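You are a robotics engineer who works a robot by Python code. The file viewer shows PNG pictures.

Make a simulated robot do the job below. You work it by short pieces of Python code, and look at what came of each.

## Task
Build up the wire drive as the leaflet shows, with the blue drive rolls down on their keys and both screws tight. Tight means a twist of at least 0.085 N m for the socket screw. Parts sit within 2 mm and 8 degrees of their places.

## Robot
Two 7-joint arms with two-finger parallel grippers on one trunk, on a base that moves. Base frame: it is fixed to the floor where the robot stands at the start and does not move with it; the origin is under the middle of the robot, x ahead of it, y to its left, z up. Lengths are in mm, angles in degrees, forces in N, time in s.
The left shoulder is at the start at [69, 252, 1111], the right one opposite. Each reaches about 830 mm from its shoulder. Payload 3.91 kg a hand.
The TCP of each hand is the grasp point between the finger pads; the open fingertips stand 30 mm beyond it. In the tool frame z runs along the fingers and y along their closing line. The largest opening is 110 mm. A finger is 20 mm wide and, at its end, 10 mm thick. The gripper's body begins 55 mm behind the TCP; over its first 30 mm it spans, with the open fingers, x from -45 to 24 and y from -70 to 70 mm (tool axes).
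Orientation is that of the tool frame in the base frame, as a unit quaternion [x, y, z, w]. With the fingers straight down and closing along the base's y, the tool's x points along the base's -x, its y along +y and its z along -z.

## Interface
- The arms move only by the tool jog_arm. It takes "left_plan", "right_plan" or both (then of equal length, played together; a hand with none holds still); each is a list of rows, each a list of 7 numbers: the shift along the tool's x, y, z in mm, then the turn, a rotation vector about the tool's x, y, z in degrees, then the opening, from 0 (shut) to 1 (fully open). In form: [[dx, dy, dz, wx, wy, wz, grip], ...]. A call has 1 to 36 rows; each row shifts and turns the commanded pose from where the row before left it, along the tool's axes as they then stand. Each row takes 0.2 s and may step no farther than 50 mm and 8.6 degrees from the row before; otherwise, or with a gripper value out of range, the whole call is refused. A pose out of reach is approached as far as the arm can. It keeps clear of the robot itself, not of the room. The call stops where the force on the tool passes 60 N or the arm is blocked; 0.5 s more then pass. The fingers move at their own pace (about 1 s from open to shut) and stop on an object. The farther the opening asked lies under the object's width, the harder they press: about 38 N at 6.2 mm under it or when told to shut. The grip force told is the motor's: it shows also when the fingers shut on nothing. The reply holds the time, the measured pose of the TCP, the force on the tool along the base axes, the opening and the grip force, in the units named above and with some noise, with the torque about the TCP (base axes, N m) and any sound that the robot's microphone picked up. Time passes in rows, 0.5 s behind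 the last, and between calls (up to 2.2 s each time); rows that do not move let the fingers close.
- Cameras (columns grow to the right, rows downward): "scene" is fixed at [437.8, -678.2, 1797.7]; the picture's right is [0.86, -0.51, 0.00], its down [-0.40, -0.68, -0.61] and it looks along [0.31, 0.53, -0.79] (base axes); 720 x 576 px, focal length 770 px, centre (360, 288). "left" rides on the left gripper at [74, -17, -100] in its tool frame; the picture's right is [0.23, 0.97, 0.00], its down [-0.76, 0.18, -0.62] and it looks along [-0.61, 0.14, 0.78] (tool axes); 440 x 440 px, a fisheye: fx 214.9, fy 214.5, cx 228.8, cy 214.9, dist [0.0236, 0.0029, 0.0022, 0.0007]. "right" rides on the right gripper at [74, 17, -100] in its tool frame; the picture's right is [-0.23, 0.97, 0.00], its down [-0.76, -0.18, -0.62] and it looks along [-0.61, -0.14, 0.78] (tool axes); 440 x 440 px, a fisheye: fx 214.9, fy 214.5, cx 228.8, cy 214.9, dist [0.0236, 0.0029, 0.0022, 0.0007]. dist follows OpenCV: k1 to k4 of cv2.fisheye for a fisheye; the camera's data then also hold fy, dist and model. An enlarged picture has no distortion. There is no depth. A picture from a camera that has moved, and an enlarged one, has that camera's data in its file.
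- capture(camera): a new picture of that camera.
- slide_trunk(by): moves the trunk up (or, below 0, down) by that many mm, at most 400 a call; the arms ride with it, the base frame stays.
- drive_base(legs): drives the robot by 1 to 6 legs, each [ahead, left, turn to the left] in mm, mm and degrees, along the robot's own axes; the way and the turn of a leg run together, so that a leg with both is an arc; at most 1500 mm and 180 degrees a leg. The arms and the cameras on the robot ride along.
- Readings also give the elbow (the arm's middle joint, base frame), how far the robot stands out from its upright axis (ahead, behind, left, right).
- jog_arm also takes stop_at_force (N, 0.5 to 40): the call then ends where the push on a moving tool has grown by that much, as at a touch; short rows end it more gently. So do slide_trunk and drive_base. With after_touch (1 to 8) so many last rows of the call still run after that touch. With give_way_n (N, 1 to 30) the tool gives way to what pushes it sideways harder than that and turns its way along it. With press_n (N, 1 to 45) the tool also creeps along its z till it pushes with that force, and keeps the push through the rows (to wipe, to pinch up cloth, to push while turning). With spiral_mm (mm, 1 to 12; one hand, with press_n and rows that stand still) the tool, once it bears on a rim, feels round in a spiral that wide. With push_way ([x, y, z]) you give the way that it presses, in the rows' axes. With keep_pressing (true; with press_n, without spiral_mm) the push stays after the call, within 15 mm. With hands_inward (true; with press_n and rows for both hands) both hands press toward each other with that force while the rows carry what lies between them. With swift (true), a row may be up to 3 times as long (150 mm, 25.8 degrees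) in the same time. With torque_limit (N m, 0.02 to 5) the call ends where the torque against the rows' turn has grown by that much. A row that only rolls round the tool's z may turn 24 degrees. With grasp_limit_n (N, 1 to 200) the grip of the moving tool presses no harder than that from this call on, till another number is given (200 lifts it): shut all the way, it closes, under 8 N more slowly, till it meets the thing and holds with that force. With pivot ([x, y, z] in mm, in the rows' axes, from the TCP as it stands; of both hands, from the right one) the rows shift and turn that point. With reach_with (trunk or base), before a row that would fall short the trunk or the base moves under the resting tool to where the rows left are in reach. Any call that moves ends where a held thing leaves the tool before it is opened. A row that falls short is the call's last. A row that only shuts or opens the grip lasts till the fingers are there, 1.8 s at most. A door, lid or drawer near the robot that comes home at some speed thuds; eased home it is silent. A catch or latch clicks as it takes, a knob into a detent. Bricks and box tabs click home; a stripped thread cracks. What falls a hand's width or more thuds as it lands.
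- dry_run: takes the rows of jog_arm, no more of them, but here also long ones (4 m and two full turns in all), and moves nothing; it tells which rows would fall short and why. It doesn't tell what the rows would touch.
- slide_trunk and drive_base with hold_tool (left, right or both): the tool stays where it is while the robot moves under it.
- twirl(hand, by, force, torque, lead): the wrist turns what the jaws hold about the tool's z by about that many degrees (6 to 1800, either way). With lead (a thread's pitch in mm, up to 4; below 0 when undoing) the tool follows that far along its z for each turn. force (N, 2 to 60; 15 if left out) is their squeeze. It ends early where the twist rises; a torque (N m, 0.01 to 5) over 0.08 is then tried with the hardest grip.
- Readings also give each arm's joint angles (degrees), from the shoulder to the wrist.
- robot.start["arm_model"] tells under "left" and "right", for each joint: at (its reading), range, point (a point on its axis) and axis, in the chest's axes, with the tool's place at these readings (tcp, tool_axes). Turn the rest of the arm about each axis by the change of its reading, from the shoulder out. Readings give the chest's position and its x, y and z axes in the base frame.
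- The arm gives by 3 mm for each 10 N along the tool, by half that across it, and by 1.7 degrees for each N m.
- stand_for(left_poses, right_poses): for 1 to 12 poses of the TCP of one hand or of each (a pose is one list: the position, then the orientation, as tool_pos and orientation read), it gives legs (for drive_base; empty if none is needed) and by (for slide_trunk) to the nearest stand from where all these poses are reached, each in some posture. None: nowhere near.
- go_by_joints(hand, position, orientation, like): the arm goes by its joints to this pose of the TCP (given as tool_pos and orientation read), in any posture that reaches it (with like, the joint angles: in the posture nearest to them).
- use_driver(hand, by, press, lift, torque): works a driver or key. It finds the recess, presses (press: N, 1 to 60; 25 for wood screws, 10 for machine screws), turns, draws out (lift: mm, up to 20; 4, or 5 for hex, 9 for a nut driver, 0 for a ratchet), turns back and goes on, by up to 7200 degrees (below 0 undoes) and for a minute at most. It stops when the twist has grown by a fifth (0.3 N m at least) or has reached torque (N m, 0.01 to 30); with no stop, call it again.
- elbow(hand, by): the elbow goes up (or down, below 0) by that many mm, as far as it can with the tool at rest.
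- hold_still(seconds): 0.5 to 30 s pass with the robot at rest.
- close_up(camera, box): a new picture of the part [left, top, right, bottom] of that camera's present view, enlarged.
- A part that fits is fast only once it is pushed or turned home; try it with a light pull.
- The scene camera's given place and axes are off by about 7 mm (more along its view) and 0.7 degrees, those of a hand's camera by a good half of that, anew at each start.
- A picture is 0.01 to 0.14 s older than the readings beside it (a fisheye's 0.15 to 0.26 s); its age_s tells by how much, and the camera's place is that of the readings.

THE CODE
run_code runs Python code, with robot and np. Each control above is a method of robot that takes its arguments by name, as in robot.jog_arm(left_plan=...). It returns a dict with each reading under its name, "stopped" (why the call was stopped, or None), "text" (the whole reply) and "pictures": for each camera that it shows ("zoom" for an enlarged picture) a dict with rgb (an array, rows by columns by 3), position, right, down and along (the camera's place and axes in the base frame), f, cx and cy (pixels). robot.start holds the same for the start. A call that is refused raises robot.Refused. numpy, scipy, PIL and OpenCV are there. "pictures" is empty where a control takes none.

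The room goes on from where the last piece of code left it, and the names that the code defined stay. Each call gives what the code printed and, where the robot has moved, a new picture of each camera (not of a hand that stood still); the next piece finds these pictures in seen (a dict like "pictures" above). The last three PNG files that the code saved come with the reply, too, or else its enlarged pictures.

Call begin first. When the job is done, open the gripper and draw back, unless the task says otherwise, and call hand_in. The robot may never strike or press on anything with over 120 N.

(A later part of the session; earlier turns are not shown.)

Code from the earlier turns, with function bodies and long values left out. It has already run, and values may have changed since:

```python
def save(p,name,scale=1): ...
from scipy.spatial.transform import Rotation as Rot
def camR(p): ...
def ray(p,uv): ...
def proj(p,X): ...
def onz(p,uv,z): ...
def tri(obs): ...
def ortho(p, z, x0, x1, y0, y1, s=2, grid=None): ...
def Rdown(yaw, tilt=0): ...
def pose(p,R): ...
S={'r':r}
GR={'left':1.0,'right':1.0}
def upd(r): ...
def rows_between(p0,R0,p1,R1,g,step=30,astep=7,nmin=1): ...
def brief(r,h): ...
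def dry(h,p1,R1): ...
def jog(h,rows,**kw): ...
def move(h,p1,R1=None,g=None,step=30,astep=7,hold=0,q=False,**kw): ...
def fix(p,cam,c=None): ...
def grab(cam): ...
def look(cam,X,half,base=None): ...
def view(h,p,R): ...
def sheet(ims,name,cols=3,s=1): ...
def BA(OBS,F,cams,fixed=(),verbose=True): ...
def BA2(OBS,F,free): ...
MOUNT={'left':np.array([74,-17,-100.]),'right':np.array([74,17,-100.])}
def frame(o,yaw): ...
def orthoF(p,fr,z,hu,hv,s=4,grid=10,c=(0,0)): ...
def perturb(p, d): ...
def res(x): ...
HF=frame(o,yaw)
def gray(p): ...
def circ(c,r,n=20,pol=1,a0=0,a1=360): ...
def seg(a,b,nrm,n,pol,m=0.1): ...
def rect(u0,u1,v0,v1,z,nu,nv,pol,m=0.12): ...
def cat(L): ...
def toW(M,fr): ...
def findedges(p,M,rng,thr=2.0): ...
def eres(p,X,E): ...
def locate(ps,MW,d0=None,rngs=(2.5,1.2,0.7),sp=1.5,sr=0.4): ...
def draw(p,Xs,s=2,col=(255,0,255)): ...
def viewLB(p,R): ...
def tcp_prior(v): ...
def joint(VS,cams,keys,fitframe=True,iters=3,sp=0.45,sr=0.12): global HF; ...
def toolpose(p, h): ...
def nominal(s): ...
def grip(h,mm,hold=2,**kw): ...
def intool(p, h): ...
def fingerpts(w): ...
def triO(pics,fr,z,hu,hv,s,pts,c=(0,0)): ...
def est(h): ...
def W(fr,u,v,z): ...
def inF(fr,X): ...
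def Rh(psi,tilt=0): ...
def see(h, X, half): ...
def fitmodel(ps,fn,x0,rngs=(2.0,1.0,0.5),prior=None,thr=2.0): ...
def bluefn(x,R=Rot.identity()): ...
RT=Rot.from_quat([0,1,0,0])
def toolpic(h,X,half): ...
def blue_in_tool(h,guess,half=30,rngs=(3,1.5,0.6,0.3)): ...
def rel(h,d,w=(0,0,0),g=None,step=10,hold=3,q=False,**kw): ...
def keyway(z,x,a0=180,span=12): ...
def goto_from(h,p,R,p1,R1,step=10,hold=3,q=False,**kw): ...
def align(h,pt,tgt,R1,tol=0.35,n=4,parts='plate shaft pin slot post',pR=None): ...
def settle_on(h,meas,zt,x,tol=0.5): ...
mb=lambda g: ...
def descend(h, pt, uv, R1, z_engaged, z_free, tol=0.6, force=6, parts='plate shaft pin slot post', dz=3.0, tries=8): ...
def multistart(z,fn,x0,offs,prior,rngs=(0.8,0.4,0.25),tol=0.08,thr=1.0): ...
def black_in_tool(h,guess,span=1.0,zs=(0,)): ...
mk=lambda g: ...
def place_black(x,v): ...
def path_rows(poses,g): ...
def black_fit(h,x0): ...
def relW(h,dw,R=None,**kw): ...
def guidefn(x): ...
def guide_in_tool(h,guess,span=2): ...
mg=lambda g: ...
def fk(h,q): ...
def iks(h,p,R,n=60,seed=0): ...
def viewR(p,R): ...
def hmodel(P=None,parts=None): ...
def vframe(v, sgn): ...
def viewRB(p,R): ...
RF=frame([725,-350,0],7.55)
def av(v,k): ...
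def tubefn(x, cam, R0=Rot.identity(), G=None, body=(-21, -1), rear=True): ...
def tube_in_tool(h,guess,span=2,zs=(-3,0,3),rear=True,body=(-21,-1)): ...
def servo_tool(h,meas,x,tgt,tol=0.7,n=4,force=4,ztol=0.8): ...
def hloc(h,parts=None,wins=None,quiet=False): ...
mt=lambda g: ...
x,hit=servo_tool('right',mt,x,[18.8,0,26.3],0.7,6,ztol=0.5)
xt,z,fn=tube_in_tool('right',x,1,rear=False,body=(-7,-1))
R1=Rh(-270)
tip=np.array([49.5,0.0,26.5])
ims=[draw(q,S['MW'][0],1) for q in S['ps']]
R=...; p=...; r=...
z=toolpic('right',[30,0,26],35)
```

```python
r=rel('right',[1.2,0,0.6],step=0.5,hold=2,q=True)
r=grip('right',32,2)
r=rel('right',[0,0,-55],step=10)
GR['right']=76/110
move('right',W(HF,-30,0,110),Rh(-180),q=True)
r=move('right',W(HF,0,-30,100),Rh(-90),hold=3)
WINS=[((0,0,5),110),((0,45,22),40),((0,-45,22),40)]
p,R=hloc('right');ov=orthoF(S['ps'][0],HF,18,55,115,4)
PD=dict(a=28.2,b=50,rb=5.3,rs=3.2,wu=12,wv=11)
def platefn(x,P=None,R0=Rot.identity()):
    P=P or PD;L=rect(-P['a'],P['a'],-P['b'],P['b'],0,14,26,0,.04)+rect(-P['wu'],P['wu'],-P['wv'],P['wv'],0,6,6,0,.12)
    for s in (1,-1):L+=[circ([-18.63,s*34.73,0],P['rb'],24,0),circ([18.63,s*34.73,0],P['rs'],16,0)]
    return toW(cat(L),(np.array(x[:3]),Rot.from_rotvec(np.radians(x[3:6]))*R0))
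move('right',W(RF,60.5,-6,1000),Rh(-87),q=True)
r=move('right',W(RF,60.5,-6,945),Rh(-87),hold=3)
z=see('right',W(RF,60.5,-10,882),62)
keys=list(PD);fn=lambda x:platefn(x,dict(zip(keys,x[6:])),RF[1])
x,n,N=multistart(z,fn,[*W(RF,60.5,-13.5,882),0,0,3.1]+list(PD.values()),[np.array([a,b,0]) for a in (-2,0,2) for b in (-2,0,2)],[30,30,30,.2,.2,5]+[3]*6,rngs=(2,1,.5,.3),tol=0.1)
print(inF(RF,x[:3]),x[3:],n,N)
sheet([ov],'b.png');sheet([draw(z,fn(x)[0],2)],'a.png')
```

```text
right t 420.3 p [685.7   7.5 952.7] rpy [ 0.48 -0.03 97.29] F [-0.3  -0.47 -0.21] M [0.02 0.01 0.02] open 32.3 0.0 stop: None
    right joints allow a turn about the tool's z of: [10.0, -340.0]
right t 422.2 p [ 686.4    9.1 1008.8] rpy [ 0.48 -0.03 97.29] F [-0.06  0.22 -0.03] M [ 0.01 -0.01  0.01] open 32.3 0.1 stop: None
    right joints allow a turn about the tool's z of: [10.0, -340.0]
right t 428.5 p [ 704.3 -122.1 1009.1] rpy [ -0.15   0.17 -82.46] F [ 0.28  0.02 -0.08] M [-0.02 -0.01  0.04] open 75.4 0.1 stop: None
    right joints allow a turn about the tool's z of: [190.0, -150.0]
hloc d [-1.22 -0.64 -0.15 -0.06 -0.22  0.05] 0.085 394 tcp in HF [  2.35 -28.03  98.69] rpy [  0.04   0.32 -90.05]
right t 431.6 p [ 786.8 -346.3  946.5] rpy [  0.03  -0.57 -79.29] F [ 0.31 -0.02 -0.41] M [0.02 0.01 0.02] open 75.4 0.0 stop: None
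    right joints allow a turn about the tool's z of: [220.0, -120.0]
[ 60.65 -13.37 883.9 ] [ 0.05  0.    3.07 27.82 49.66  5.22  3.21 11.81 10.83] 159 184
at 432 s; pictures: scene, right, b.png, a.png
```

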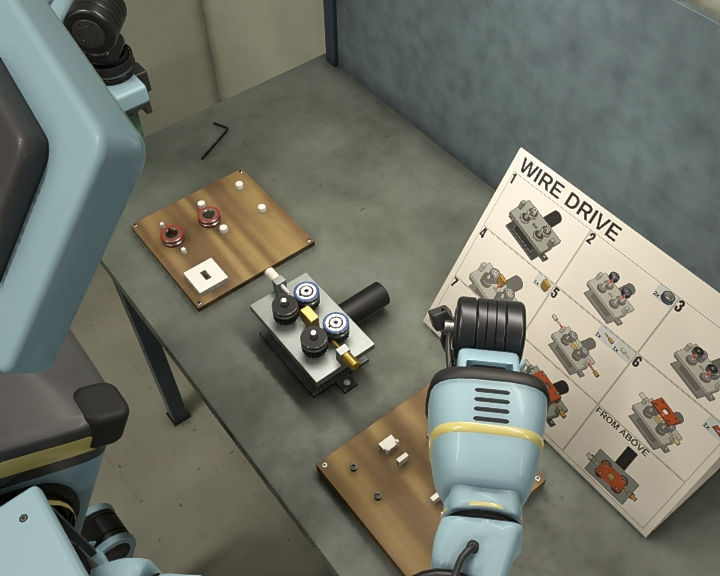

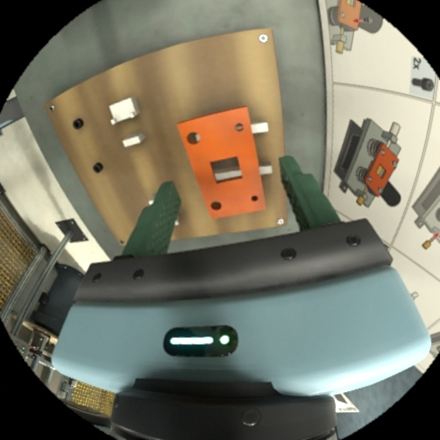

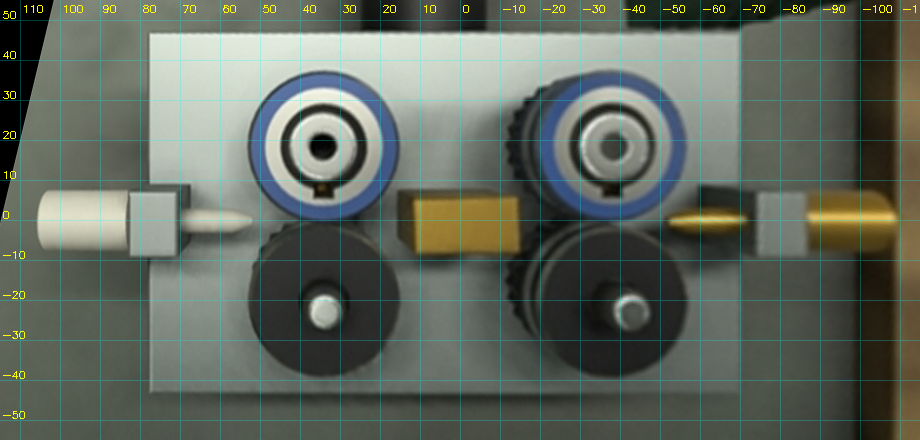

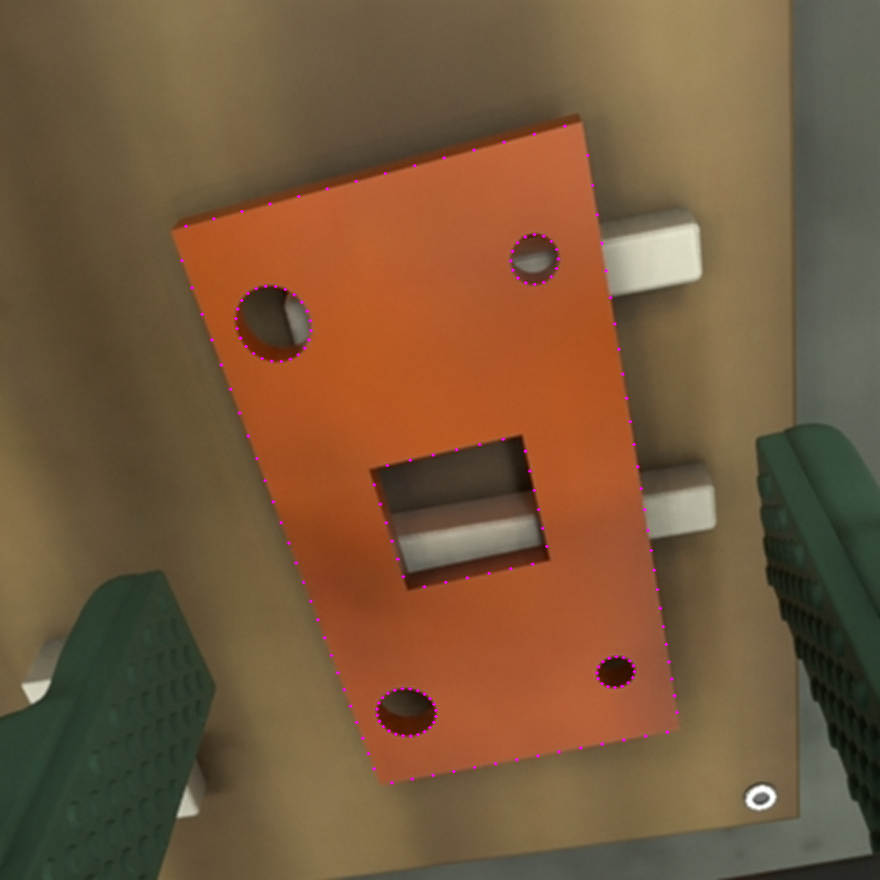

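```python
PD.update(dict(zip(keys,x[6:])))
RP0=Rh(-90).inv()*HF[1]
def plate_in_tool(h,guess,span=2):
    guess=np.r_[guess,0,0,0][:6];z=toolpic(h,guess[:3]+[6,0,0],58);g=np.arange(-span,span+.01,2.0)
    fn=lambda x:platefn(x,None,RP0)
    x,n,N=multistart(z,fn,guess,[np.array([a,b,c]) for a in g for b in g for c in (-2,0,2)],[30,30,30,1,1,3],rngs=(1.5,.7,.4),tol=0.1);print('plate in tool',x,n,N)
    return x,z,fn
p,R=est('right')
x,z,fn=plate_in_tool('right',R.inv().apply(x[:3]-p))
mp=lambda g:plate_in_tool('right',g)[0]
GR['right']=70/110
x,hit=servo_tool('right',mp,x,[-7.5,0,35],1.0,3,ztol=2.5)
x,hit=servo_tool('right',mp,x,[-7.5,0,22.5],0.9,4,ztol=0.9)
r=grip('right',0,2,grasp_limit_n=7)
x,z,fn=plate_in_tool('right',x)
sheet([draw(z,fn(x)[0],2)],'a.png')
```

```text
plate in tool [-7.45 -2.5  61.73 -0.17  0.45  0.05] 163 184
plate in tool [-7.02  2.8  35.59 -0.06  0.45  0.06] 157 184
plate in tool [-6.94 -0.09 35.71 -0.19  0.44 -0.01] 150 184
plate in tool [-7.75  0.66 21.9   0.01  0.55  0.04] 138 184
right t 438.6 p [ 784.9 -348.2  906.4] rpy [  0.04  -0.41 -79.29] F [ 0.06 -0.02  0.09] M [-0.01  0.04  0.03] open 56.2 7.4 stop: None
    right joints allow a turn about the tool's z of: [220.0, -120.0]
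plate in tool [-7.9   0.1  21.96 -0.14  0.48 -0.21] 133 184
at 439 s; pictures: scene, right, a.png
```

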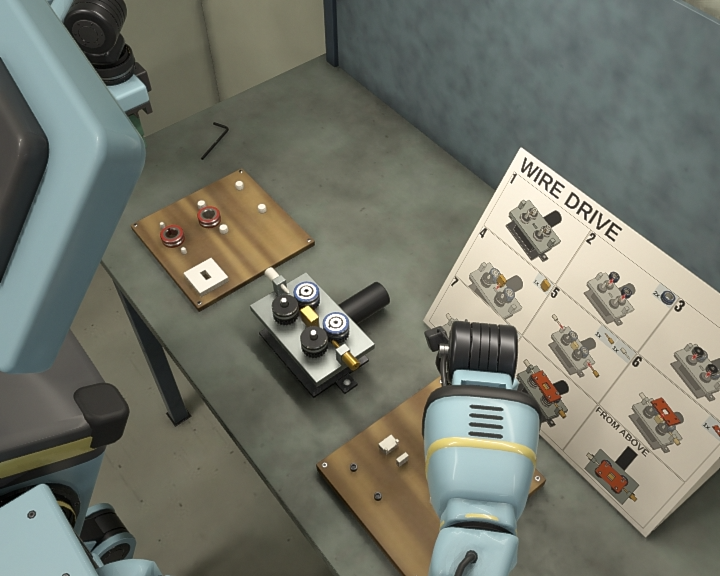

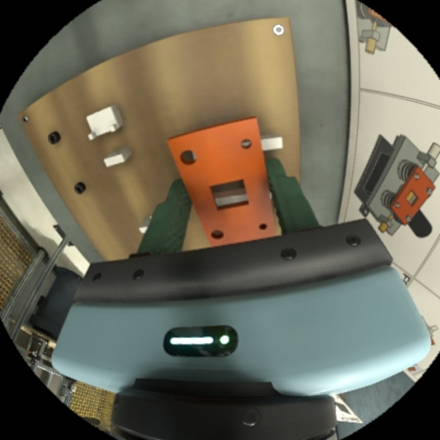

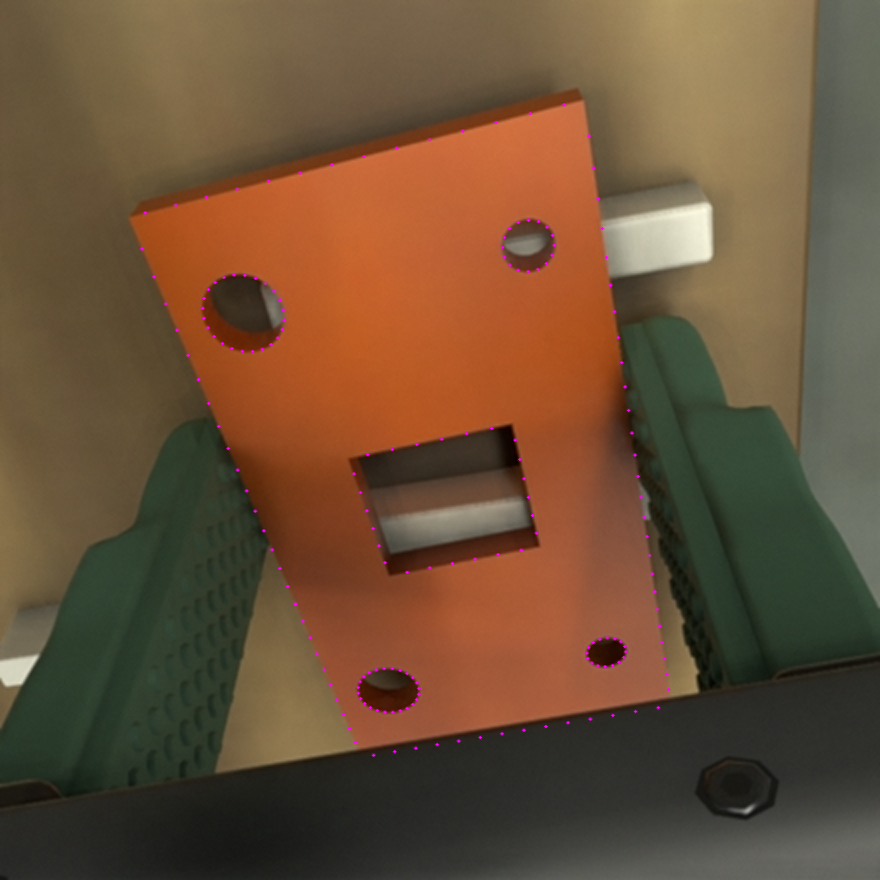

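```python
r=grip('right',0,3,grasp_limit_n=38)
r=rel('right',[0,0,-10],step=2,stop_at_force=8);assert not r['stopped']
r=rel('right',[0,0,-90],step=20)
xp,z,fn=plate_in_tool('right',x,0)
OCC=[None]
def hloc(h,parts=None,wins=None,quiet=False):
    b=grab(h);r=S['r']
    d0=np.r_[(np.array(r[h+'_tool_pos'])+Rot.from_quat(r[h+'_orientation']).apply(MOUNT[h])-b['raw']['position'])/2,0,0,0]
    ps=[]
    for c,hf in (wins or WINS):
        try: ps.append(perturb(look(h,W(HF,*c),hf,b),d0))
        except Exception as ex: print('win',c,ex)
    MW=toW(hmodel(None,parts),HF)
    if OCC[0]:
        p,R=toolpose(ps[0],h);keep=OCC[0](R.inv().apply(ps[0]['position']-p),R.inv().apply(MW[0]-p));MW=[m[keep] for m in MW]
    d,m,n=locate(ps,MW,rngs=(2.5,1.2,0.6,0.4),sp=1.0,sr=0.12)
    ps=[perturb(p,d) for p in ps];p,R=toolpose(ps[0],h)
    e=(HF[1].inv()*R*RT.inv()).as_euler('xyz',degrees=True)
    if not quiet: print('hloc d',d,round(m,3),n,'tcp in HF',inF(HF,p),'rpy',e)
    S['ps']=ps;S['MW']=MW
    return p,R
def occ_plate(c,X):
    t=(xp[2]-c[2])/(X[:,2]-c[2]);Q=c+(X-c)*t[:,None]
    return ~((np.abs(Q[:,0]-xp[0])<52.5)&(np.abs(Q[:,1])<29.5))&~((Q[:,0]<14)&(np.abs(Q[:,1])<50))&(Q[:,0]>-52)
OCC[0]=occ_plate
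R1=HF[1]*(Rot.from_rotvec(np.radians(xp[3:6]))*RP0).inv()
WINS=[((0,30,0),85),((0,68,12),48)]
move('right',W(HF,0,0,75)-R1.apply(xp[:3]),R1,q=True)
r=move('right',W(HF,0,0,52)-R1.apply(xp[:3]),R1,step=10,hold=3,stop_at_force=5)
p,R=hloc('right');x,z,fn=plate_in_tool('right',xp,0)
print('centre',inF(HF,p+R.apply(x[:3])))
sheet([draw(z,fn(x)[0],1)]+[draw(q,S['MW'][0],1) for q in S['ps']],'a.png',3,1.3)
```

```text
right t 439.5 p [ 784.9 -348.2  906.4] rpy [  0.04  -0.41 -79.29] F [-0.14  0.06 -0.15] M [0.   0.   0.01] open 55.2 36.8 stop: None
    right joints allow a turn about the tool's z of: [220.0, -120.0]
right t 441.3 p [ 786.4 -348.5  916.1] rpy [  0.04  -0.41 -79.29] F [-0.42 -0.09 -0.63] M [ 0.   -0.02 -0.02] open 55.2 36.7 stop: None
    right joints allow a turn about the tool's z of: [220.0, -120.0]
right t 443.0 p [ 786.9 -346.7 1007.6] rpy [  0.04  -0.41 -79.29] F [-0.23  0.3  -0.44] M [-0.01  0.    0.  ] open 55.2 36.2 stop: None
    right joints allow a turn about the tool's z of: [220.0, -120.0]
plate in tool [-7.93  0.08 21.98  0.08  0.44 -0.15] 105 184
right t 447.1 p [695.8 -89.1 983.4] rpy [ -0.02  -0.32 -82.71] F [-0.17  0.1  -0.5 ] M [-0.01 -0.02  0.  ] open 55.2 36.2 stop: None
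    right joints allow a turn about the tool's z of: [210.0, -160.0]
hloc d [ 0.37 -0.89  0.98  0.1   0.   -0.  ] 0.057 118 tcp in HF [-0.5   5.65 73.57] rpy [  0.02  -0.24 -90.28]
plate in tool [-7.92  0.06 22.03 -0.2   0.53 -0.25] 114 184
centre [-0.47 -2.36 51.57]
at 447 s; pictures: scene, right, a.png
```

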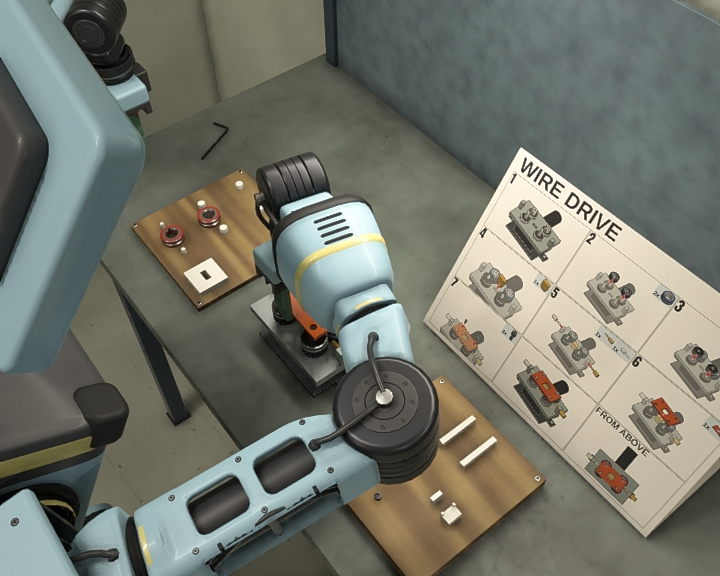

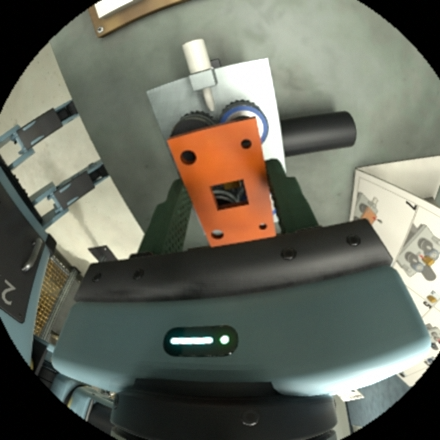

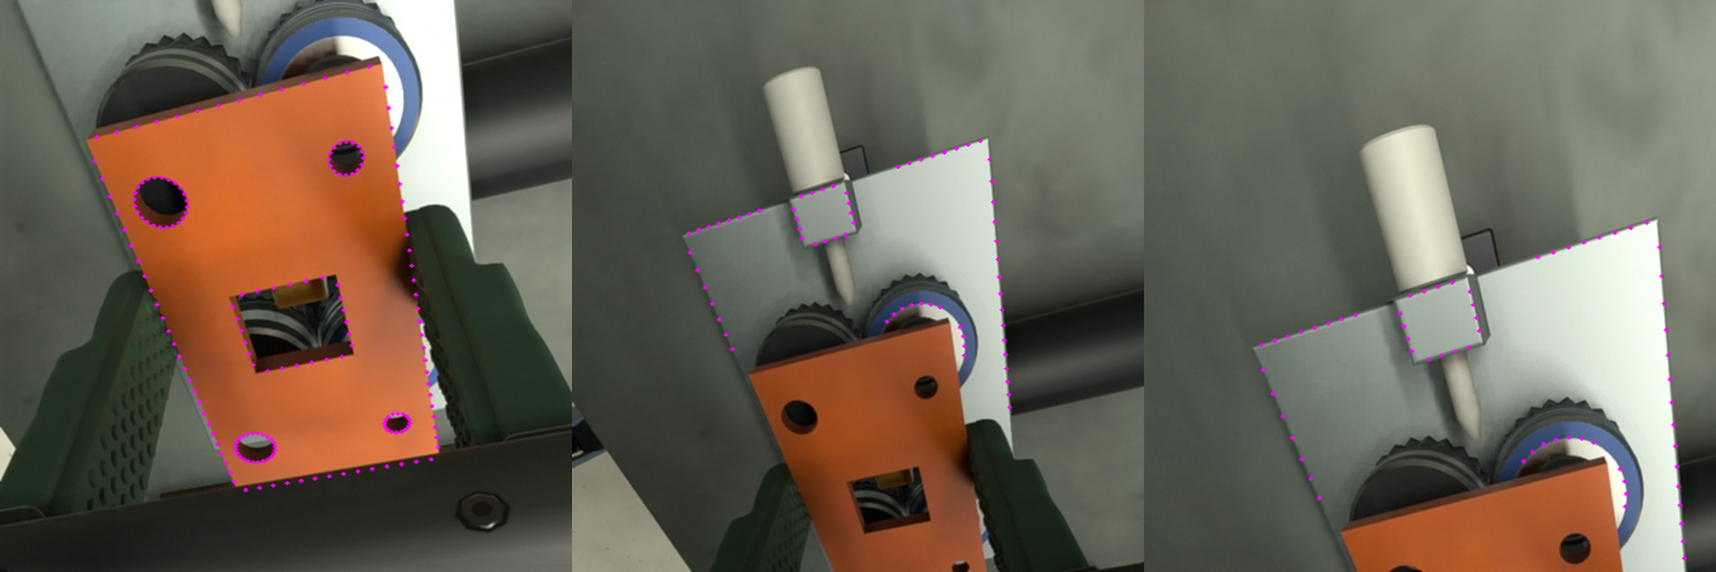

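```python
def fW(r,h): return HF[1].inv().apply(r.get(h+'_mean force',r[h+'_force']))
p,R=align('right',xp[:3],[0,0,43.5],R1,tol=0.6,n=5,parts=None,pR=(p,R))
for i in range(3):
    r=rel('right',[0,0,2.7],step=0.7,hold=3,stop_at_force=3,q=True)
    p,R=hloc('right',quiet=True);q=inF(HF,p+R.apply(xp[:3]));print(q,fW(r,'right'),r['stopped'])
    if r['stopped'] or fW(r,'right')[2]>1.5:break
x,z,fn=plate_in_tool('right',xp,0)
sheet([draw(z,fn(x)[0],2)],'a.png')
```

```text
err [-0.46 -2.37  8.12] 0.24
hloc d [-0.5  -2.09  2.62  0.66 -0.16 -0.11] 0.055 112 tcp in HF [ 0.19  7.37 66.01] rpy [  0.06  -0.06 -90.29]
  err [ 0.25 -0.59  0.54] 0.41
hloc d [-0.23 -1.47  1.64  0.2   0.    0.05] 0.041 104 tcp in HF [ 0.07  7.75 65.56] rpy [  0.2   -0.77 -90.3 ]
  err [ 0.18 -0.48  0.19] 0.38
[ 0.33 -0.39 41.1 ] [ 0.24 -0.   -0.93] None
[ 0.49 -0.4  38.33] [ 0.05 -0.29 -0.87] None
[ 0.54 -0.49 35.86] [-0.82  1.85 -0.47] None
plate in tool [-7.84  0.06 21.89 -0.03  0.54 -0.15] 125 184
at 454 s; pictures: scene, right, a.png
```

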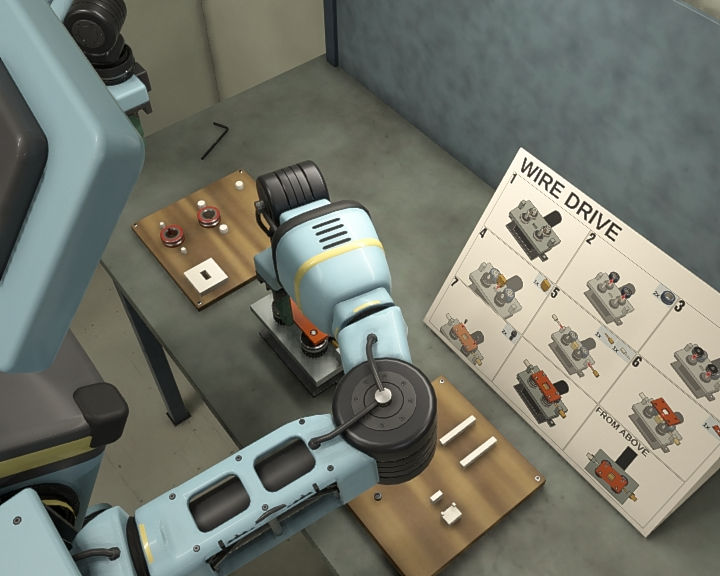

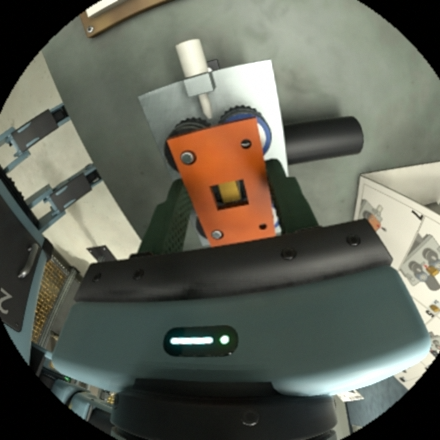

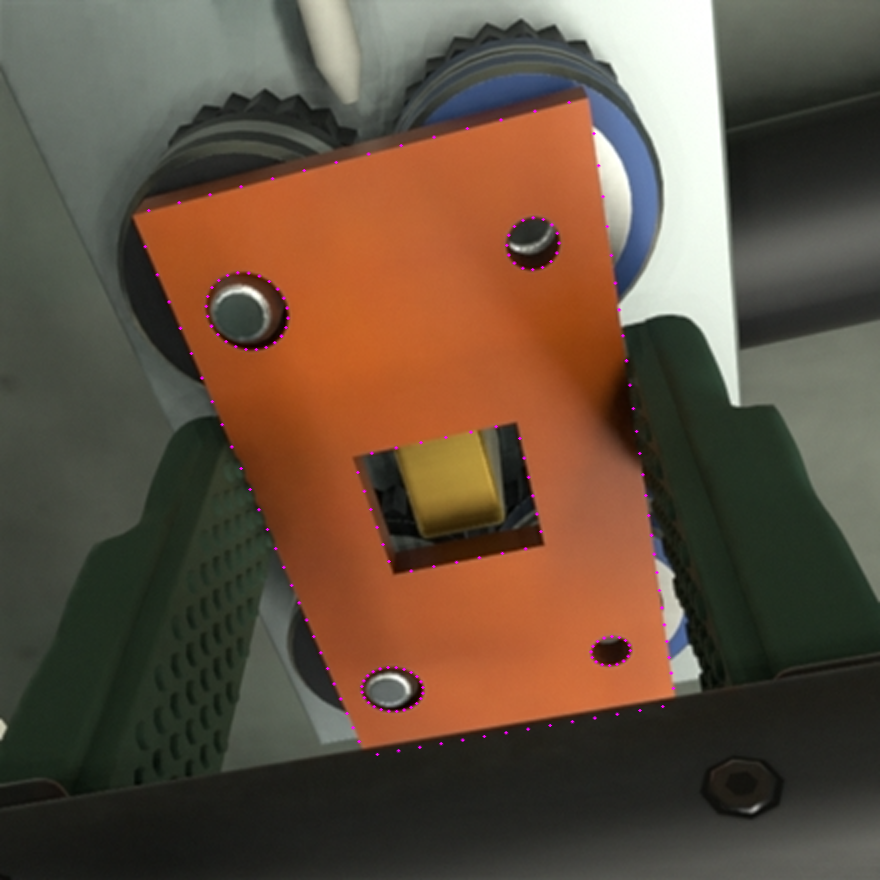

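```python
r=rel('right',[0,0,7],step=0.7,hold=3,stop_at_force=6)
p,R=hloc('right',quiet=True);x,z,fn=plate_in_tool('right',xp,0);q=inF(HF,p+R.apply(x[:3]));print(q,fW(r,'right'))
if q[2]<33.5:
    r=grip('right',66,2)
    r=rel('right',[0,0,-45],step=8)
    r=move('right',W(HF,0,-30,95),Rh(-90),hold=3)
    def occ_cover(c,X):
        p,R=est('right');cH=inF(HF,p+R.apply(c));XH=HF[1].inv().apply(p+R.apply(X)-HF[0]);t=(32-cH[2])/(XH[:,2]-cH[2]);Q=cH+(XH-cH)*t[:,None]
        return (XH[:,2]>32)|~((np.abs(Q[:,0])<29.5)&(np.abs(Q[:,1])<52))
    OCC[0]=occ_cover;WINS=[((0,0,5),110),((0,45,22),45),((0,-45,22),45)]
    p,R=hloc('right')
    x,m,n=fitmodel(S['ps'],lambda x:platefn(x,None,HF[1]),[*W(HF,0,0,32),0,0,0],(1.5,.8,.4),prior=[30,30,30,2,2,2]);print('cover',inF(HF,x[:3]),x[3:],m,n)
    sheet([draw(q_,np.r_[S['MW'][0],platefn(x,None,HF[1])[0]],1) for q_ in S['ps']],'a.png',3,1.3)
```

```text
right t 456.0 p [698.2 -86.2 965.2] rpy [ -0.04  -0.65 -82.62] F [-3.6  2.2  0.9] M [0.14 0.   0.03] open 55.2 36.1 stop: stopped in row 8 (right hand): the force on the tool changed by as much as was asked; the commanded pose now lies on the row's line, as far along as the tool got
    right joints allow a turn about the tool's z of: [210.0, -160.0] | stopped in row 8 (right hand): the force on the tool changed by as much as was asked; the commanded pose now lies on the row's line, as far along as the tool got
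plate in tool [-7.84  0.07 21.89 -0.06  0.62 -0.15] 112 184
[ 0.55 -0.36 34.11] [-3.28  2.65  0.9 ]
at 456 s; pictures: scene, 1126_zoom.png, 1127_zoom.png, 1129_zoom.png
```

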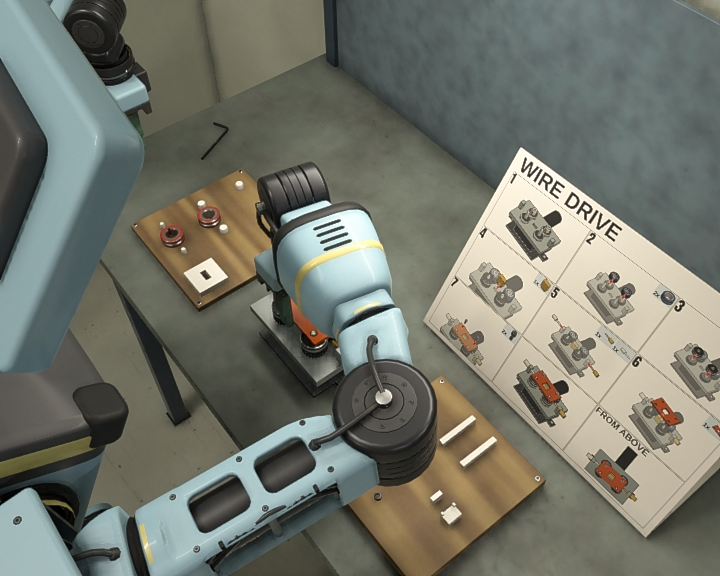

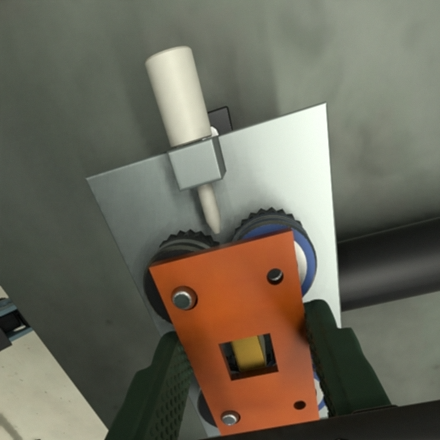

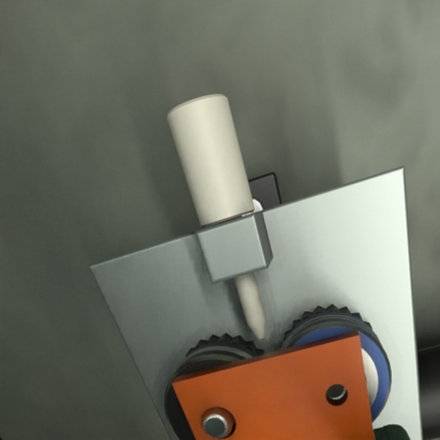

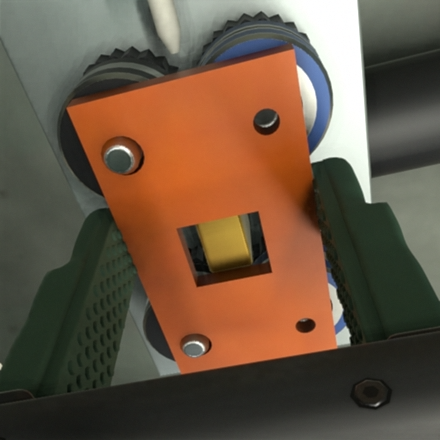

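```python
r=relW('right',[-0.7,0.6,0],R,step=0.5,hold=3,q=True);print(fW(r,'right'))
r=rel('right',[0,0,5],step=0.5,hold=3,stop_at_force=7)
p,R=hloc('right',quiet=True);x,z,fn=plate_in_tool('right',xp,0);q=inF(HF,p+R.apply(x[:3]));print(q,fW(r,'right'))
sheet([draw(z,fn(x)[0],2)],'a.png')
```

```text
[-0.67  0.72 -0.29]
right t 459.2 p [697.8 -86.1 965.1] rpy [ -0.05  -0.81 -82.78] F [ 0.2 -0.4  0.3] M [0.07 0.   0.01] open 55.2 36.6 stop: stopped in row 8 (right hand): the force on the tool changed by as much as was asked; the commanded pose now lies on the row's line, as far along as the tool got
    right joints allow a turn about the tool's z of: [180.0, -160.0] | stopped in row 8 (right hand): the force on the tool changed by as much as was asked; the commanded pose now lies on the row's line, as far along as the tool got
plate in tool [-7.83  0.09 21.88 -0.11  0.71 -0.18] 116 184
[ 0.24 -0.24 34.01] [ 0.15 -0.42  0.3 ]
at 459 s; pictures: scene, a.png
```

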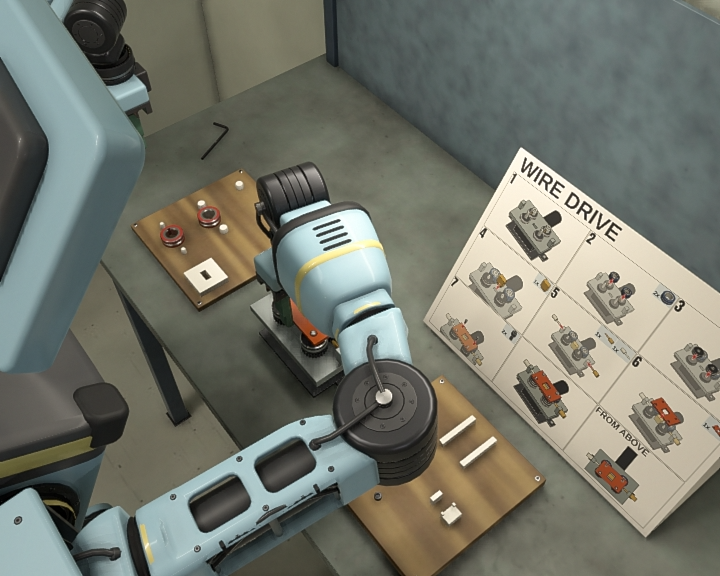

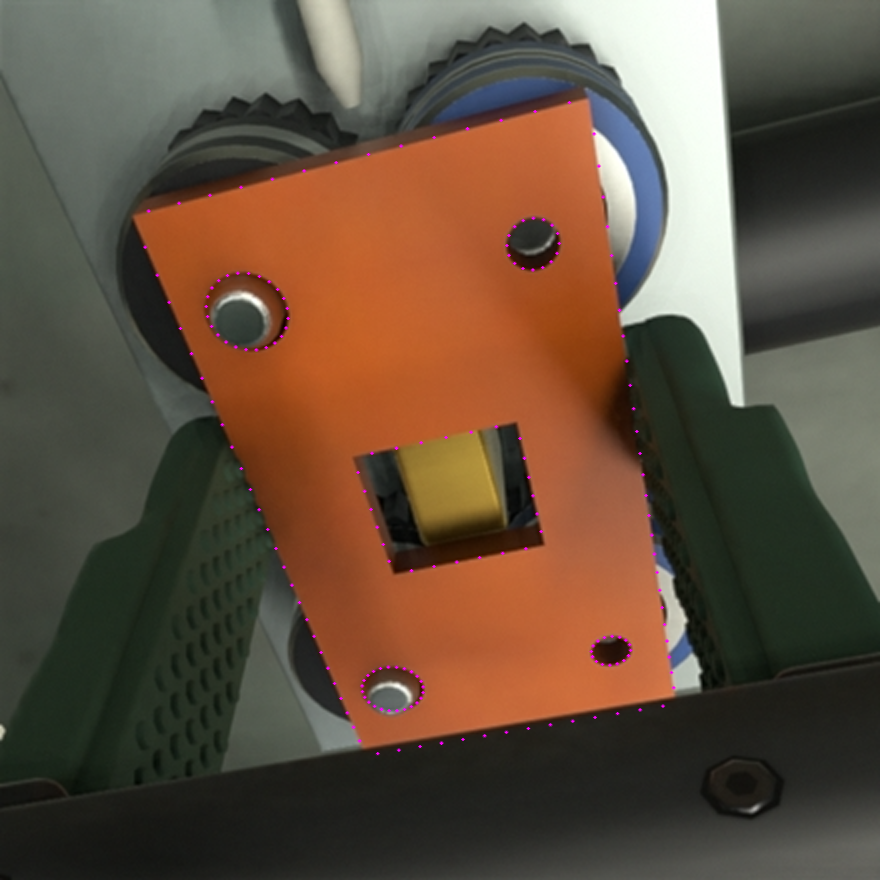

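```python
r=grip('right',66,2)
x,z,fn=plate_in_tool('right',xp,2)
r=rel('right',[0,0,-45],step=8)
r=move('right',W(HF,0,-30,95),Rh(-90),hold=3)
def occ_cover(c,X):
    p,R=est('right');cH=inF(HF,p+R.apply(c));XH=HF[1].inv().apply(p+R.apply(X)-HF[0]);t=(33-cH[2])/(XH[:,2]-cH[2]);Q=cH+(XH-cH)*t[:,None]
    return (XH[:,2]>33)|~((np.abs(Q[:,0])<29.5)&(np.abs(Q[:,1])<52))
OCC[0]=occ_cover;WINS=[((0,0,5),110),((0,45,22),45),((0,-45,22),45)]
p,R=hloc('right')
x,m,n=fitmodel(S['ps'],lambda x:platefn(x,None,HF[1]),[*W(HF,0,0,33),0,0,0],(1.5,.8,.4),prior=[30,30,30,2,2,2]);print('cover',inF(HF,x[:3]),x[3:],m,n)
sheet([draw(q_,np.r_[S['MW'][0],platefn(x,None,HF[1])[0]],1) for q_ in S['ps']],'a.png',3,1.3)
r=move('right',W(RF,-68,11.7,960),Rh(-90),hold=3)
sheet([look('scene',W(HF,0,0,20),65)],'b.png',1,1.5)
```

```text
right t 460.2 p [695.9 -87.1 965.1] rpy [ -0.05  -0.81 -82.78] F [ 0.13 -0.02  0.25] M [0.01 0.01 0.  ] open 66.3 0.1 stop: None
    right joints allow a turn about the tool's z of: [180.0, -160.0]
plate in tool [-8.41  0.68 22.39 -1.49  0.93 -0.14] 114 184
right t 462.1 p [ 695.4  -85.8 1007.6] rpy [ -0.05  -0.81 -82.78] F [0.43 0.04 0.13] M [0.02 0.   0.01] open 66.3 0.0 stop: None
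    right joints allow a turn about the tool's z of: [190.0, -160.0]
right t 463.3 p [ 699.8 -124.3 1004.9] rpy [  0.14  -0.33 -82.3 ] F [ 0.07 -0.01  0.38] M [0.04 0.   0.04] open 66.3 0.0 stop: None
    right joints allow a turn about the tool's z of: [190.0, -150.0]
hloc d [-1.33 -0.67  1.11  0.18 -0.19  0.01] 0.074 233 tcp in HF [ -1.54 -29.21  95.35] rpy [  0.39  -0.09 -89.84]
cover [-0.03 -0.32 32.86] [ 0.69 -1.51 -0.1 ] 0.096 289
right t 465.5 p [ 656.1 -347.1  960. ] rpy [ -0.01  -0.16 -82.3 ] F [-0.28 -0.23  0.  ] M [-0.01  0.01 -0.01] open 66.3 0.1 stop: None
    right joints allow a turn about the tool's z of: [200.0, -140.0]
at 466 s; pictures: scene, right, a.png, b.png
```

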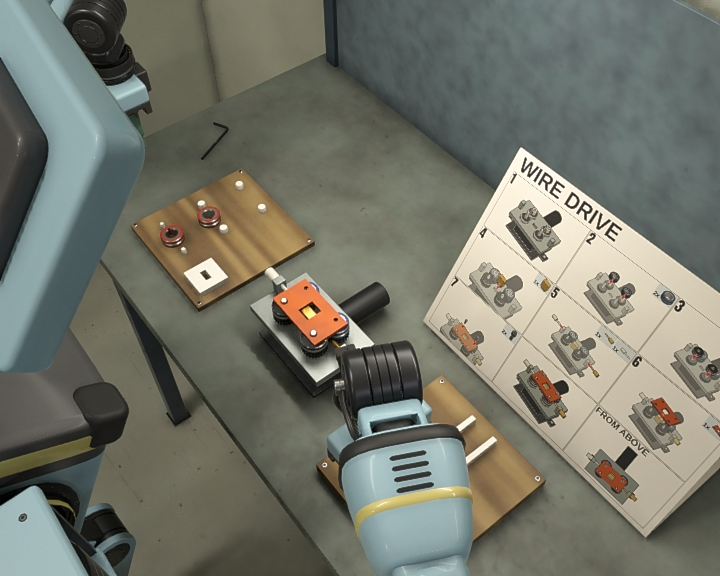

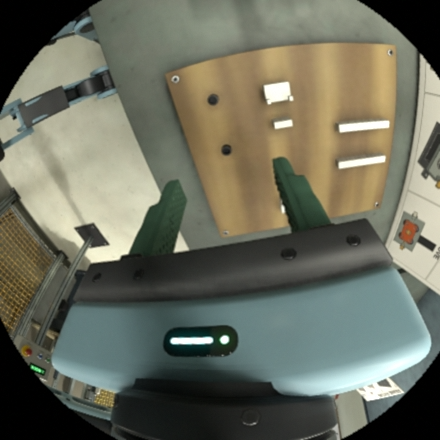

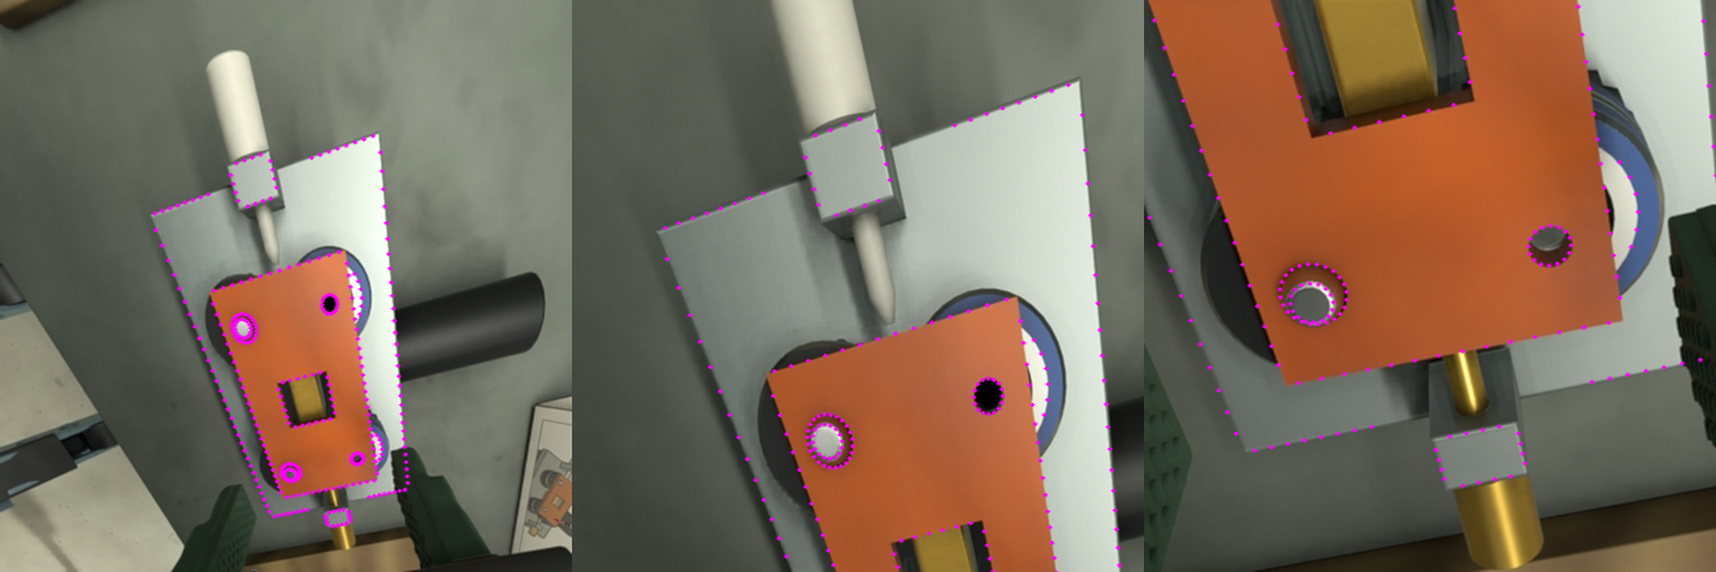

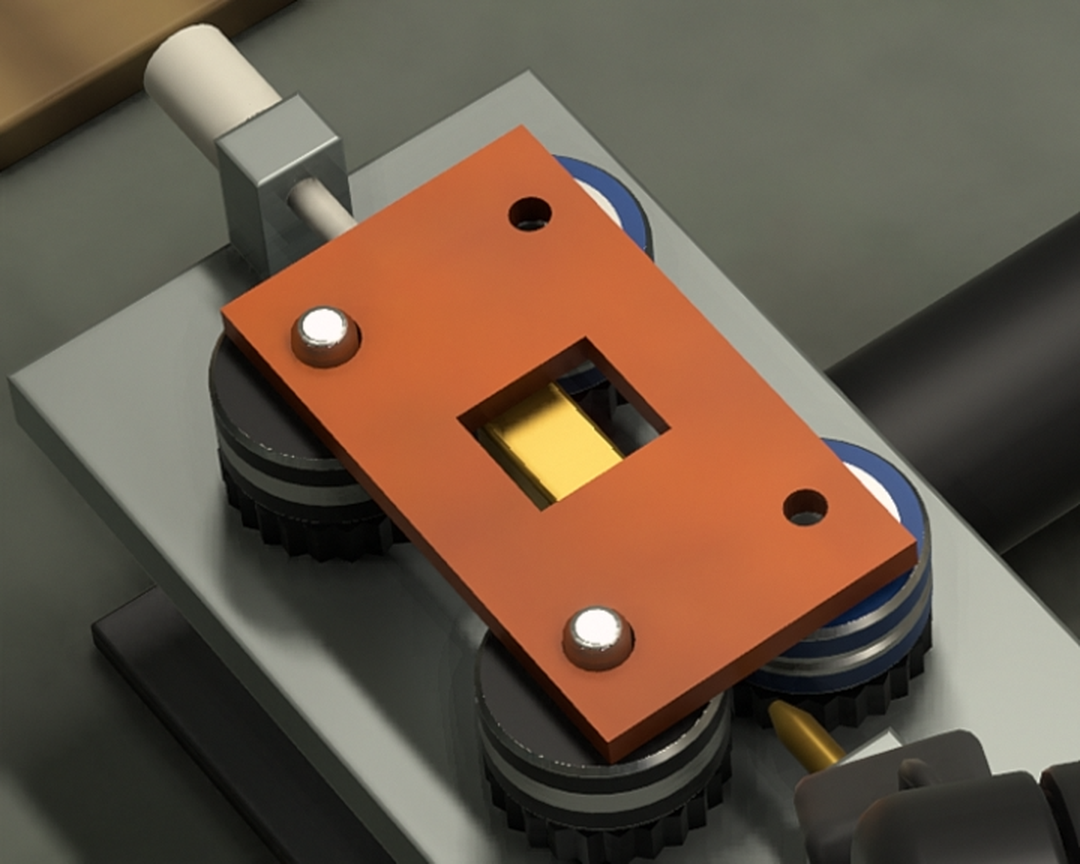

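```python
GR['right']=24/110
r=move('right',W(RF,-67.9,11.7,918),Rh(-90),step=15,hold=3)
z=see('right',W(RF,-67.9,11.7,870),14)
sheet([z,orthoF(z,RF,871,11,11,20,1,(-68,12))],'a.png',2,2)
```

```text
right t 466.8 p [ 655.  -348.   920.2] rpy [ -0.01  -0.16 -82.3 ] F [ 0.41 -0.16 -0.31] M [-0.01  0.01  0.03] open 23.8 0.1 stop: None
    right joints allow a turn about the tool's z of: [200.0, -140.0]
at 467 s; pictures: scene, right, a.png
```

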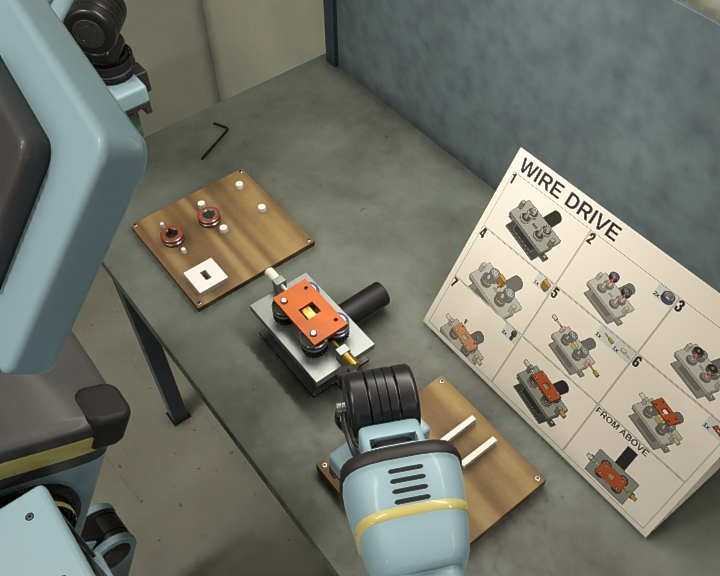

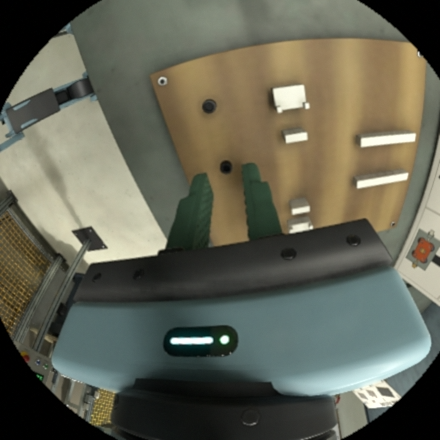

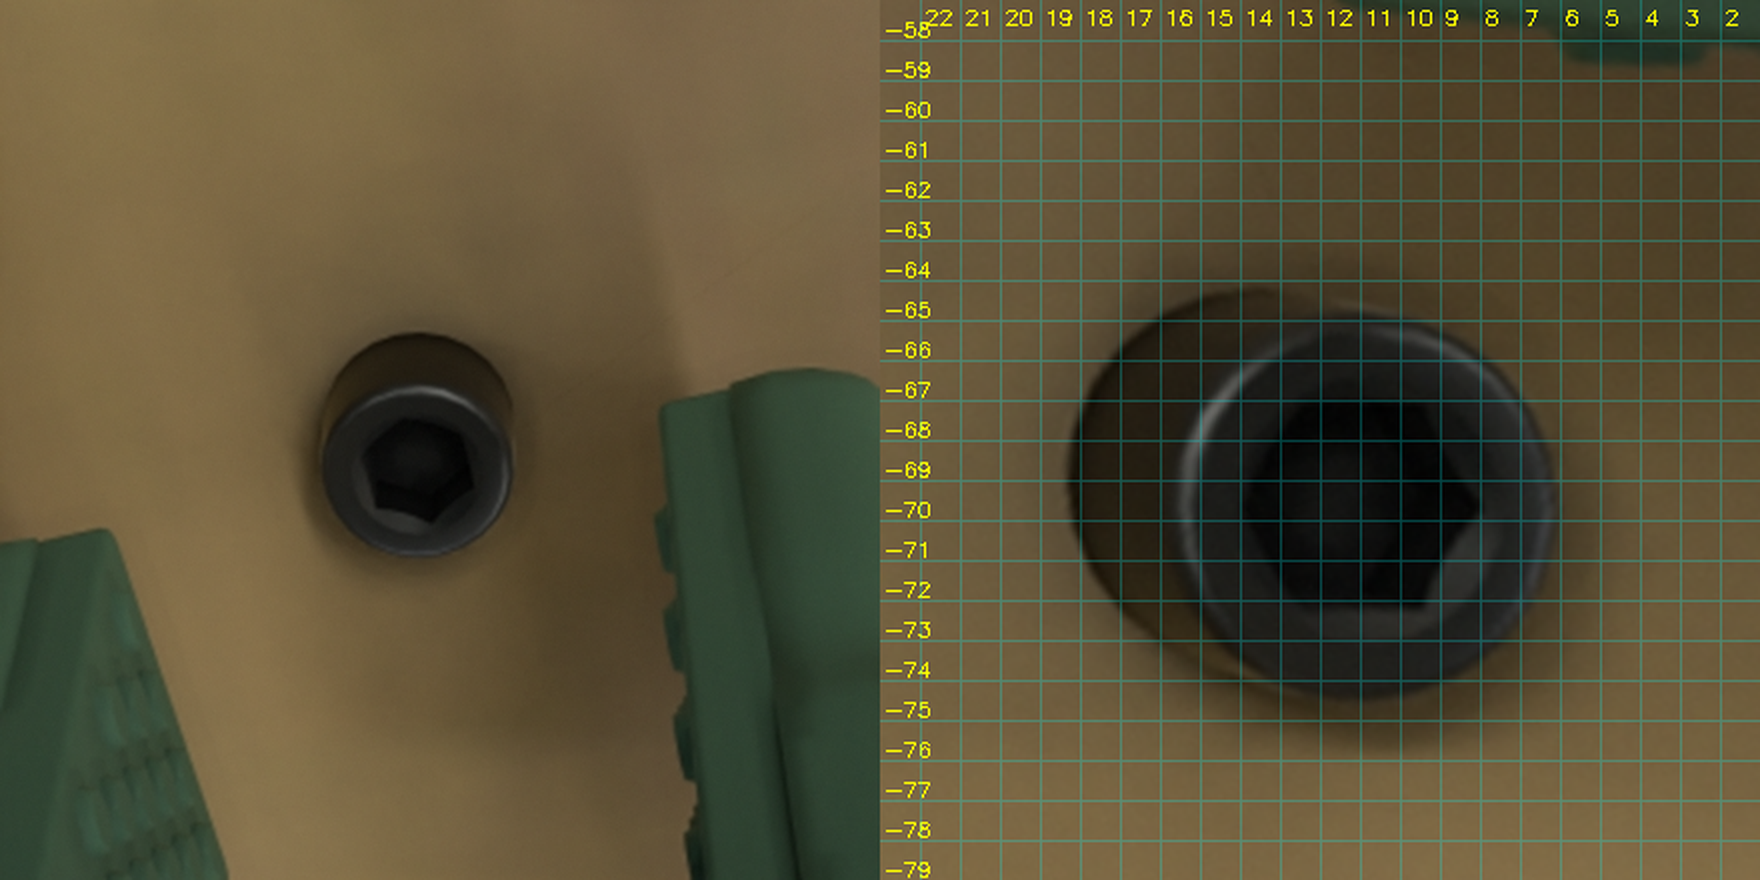

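```python
def screwfn(x,cam,zt):
    # head top at tool z=zt ; silhouette: far rim of the top, near rim of the bottom
    c=cam-np.array([x[0],x[1],zt]);a0=np.degrees(np.arctan2(c[1],c[0]))
    return cat([circ([x[0],x[1],zt+0.45],x[2]-0.1,22,1,a0+110,a0+250),circ([x[0],x[1],zt+x[3]],x[2],22,1,a0-65,a0+65)])
def screw_in_tool(h,g,span=2):
    z=toolpic(h,[g[0],g[1],g[2]+3],14);gg=np.arange(-span,span+.01,0.75)
    fn=lambda x:screwfn(x,z['position'],g[2])
    x,n,N=multistart(z,fn,[g[0],g[1],4.95,5.9],[np.array([a,b]) for a in gg for b in gg],[30,30,.15,.15],rngs=(.6,.35,.25),tol=0.1);print('screw in tool',x,g[2],n,N)
    return np.array([x[0],x[1],g[2]]),z,fn(x)[0]
p,R=est('right');g=R.inv().apply(W(RF,-69.6,10.9,871)-p)
x,z,X=screw_in_tool('right',g)
r=rel('right',[x[0],x[1],x[2]-31],step=5,q=True)
x,z,X=screw_in_tool('right',[0,0,31],3)
r=rel('right',[x[0],x[1],0],q=True)
r=rel('right',[0,0,13],step=0.8,stop_at_force=3)
x,z,X=screw_in_tool('right',[0,0,24],3)
sheet([draw(z,np.r_[X,fingerpts(23.8)],2)],'a.png')
```

```text
screw in tool [-0.07 -0.81  4.99  5.97] 48.78696750013347 40 44
screw in tool [-0.15 -0.4   4.99  5.97] 31 36 44
right t 471.6 p [ 655.8 -348.8  898.3] rpy [ -0.01  -0.16 -82.3 ] F [0.  0.  0.5] M [ 0.   -0.01  0.02] open 23.8 0.1 stop: stopped in row 9 (right hand): the force on the tool changed by as much as was asked; the commanded pose now lies on the row's line, as far along as the tool got
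    right joints allow a turn about the tool's z of: [200.0, -140.0] | stopped in row 9 (right hand): the force on the tool changed by as much as was asked; the commanded pose now lies on the row's line, as far along as the tool got
screw in tool [ 1.26 -0.13  4.88  5.95] 24 37 44
at 472 s; pictures: scene, right, a.png
```

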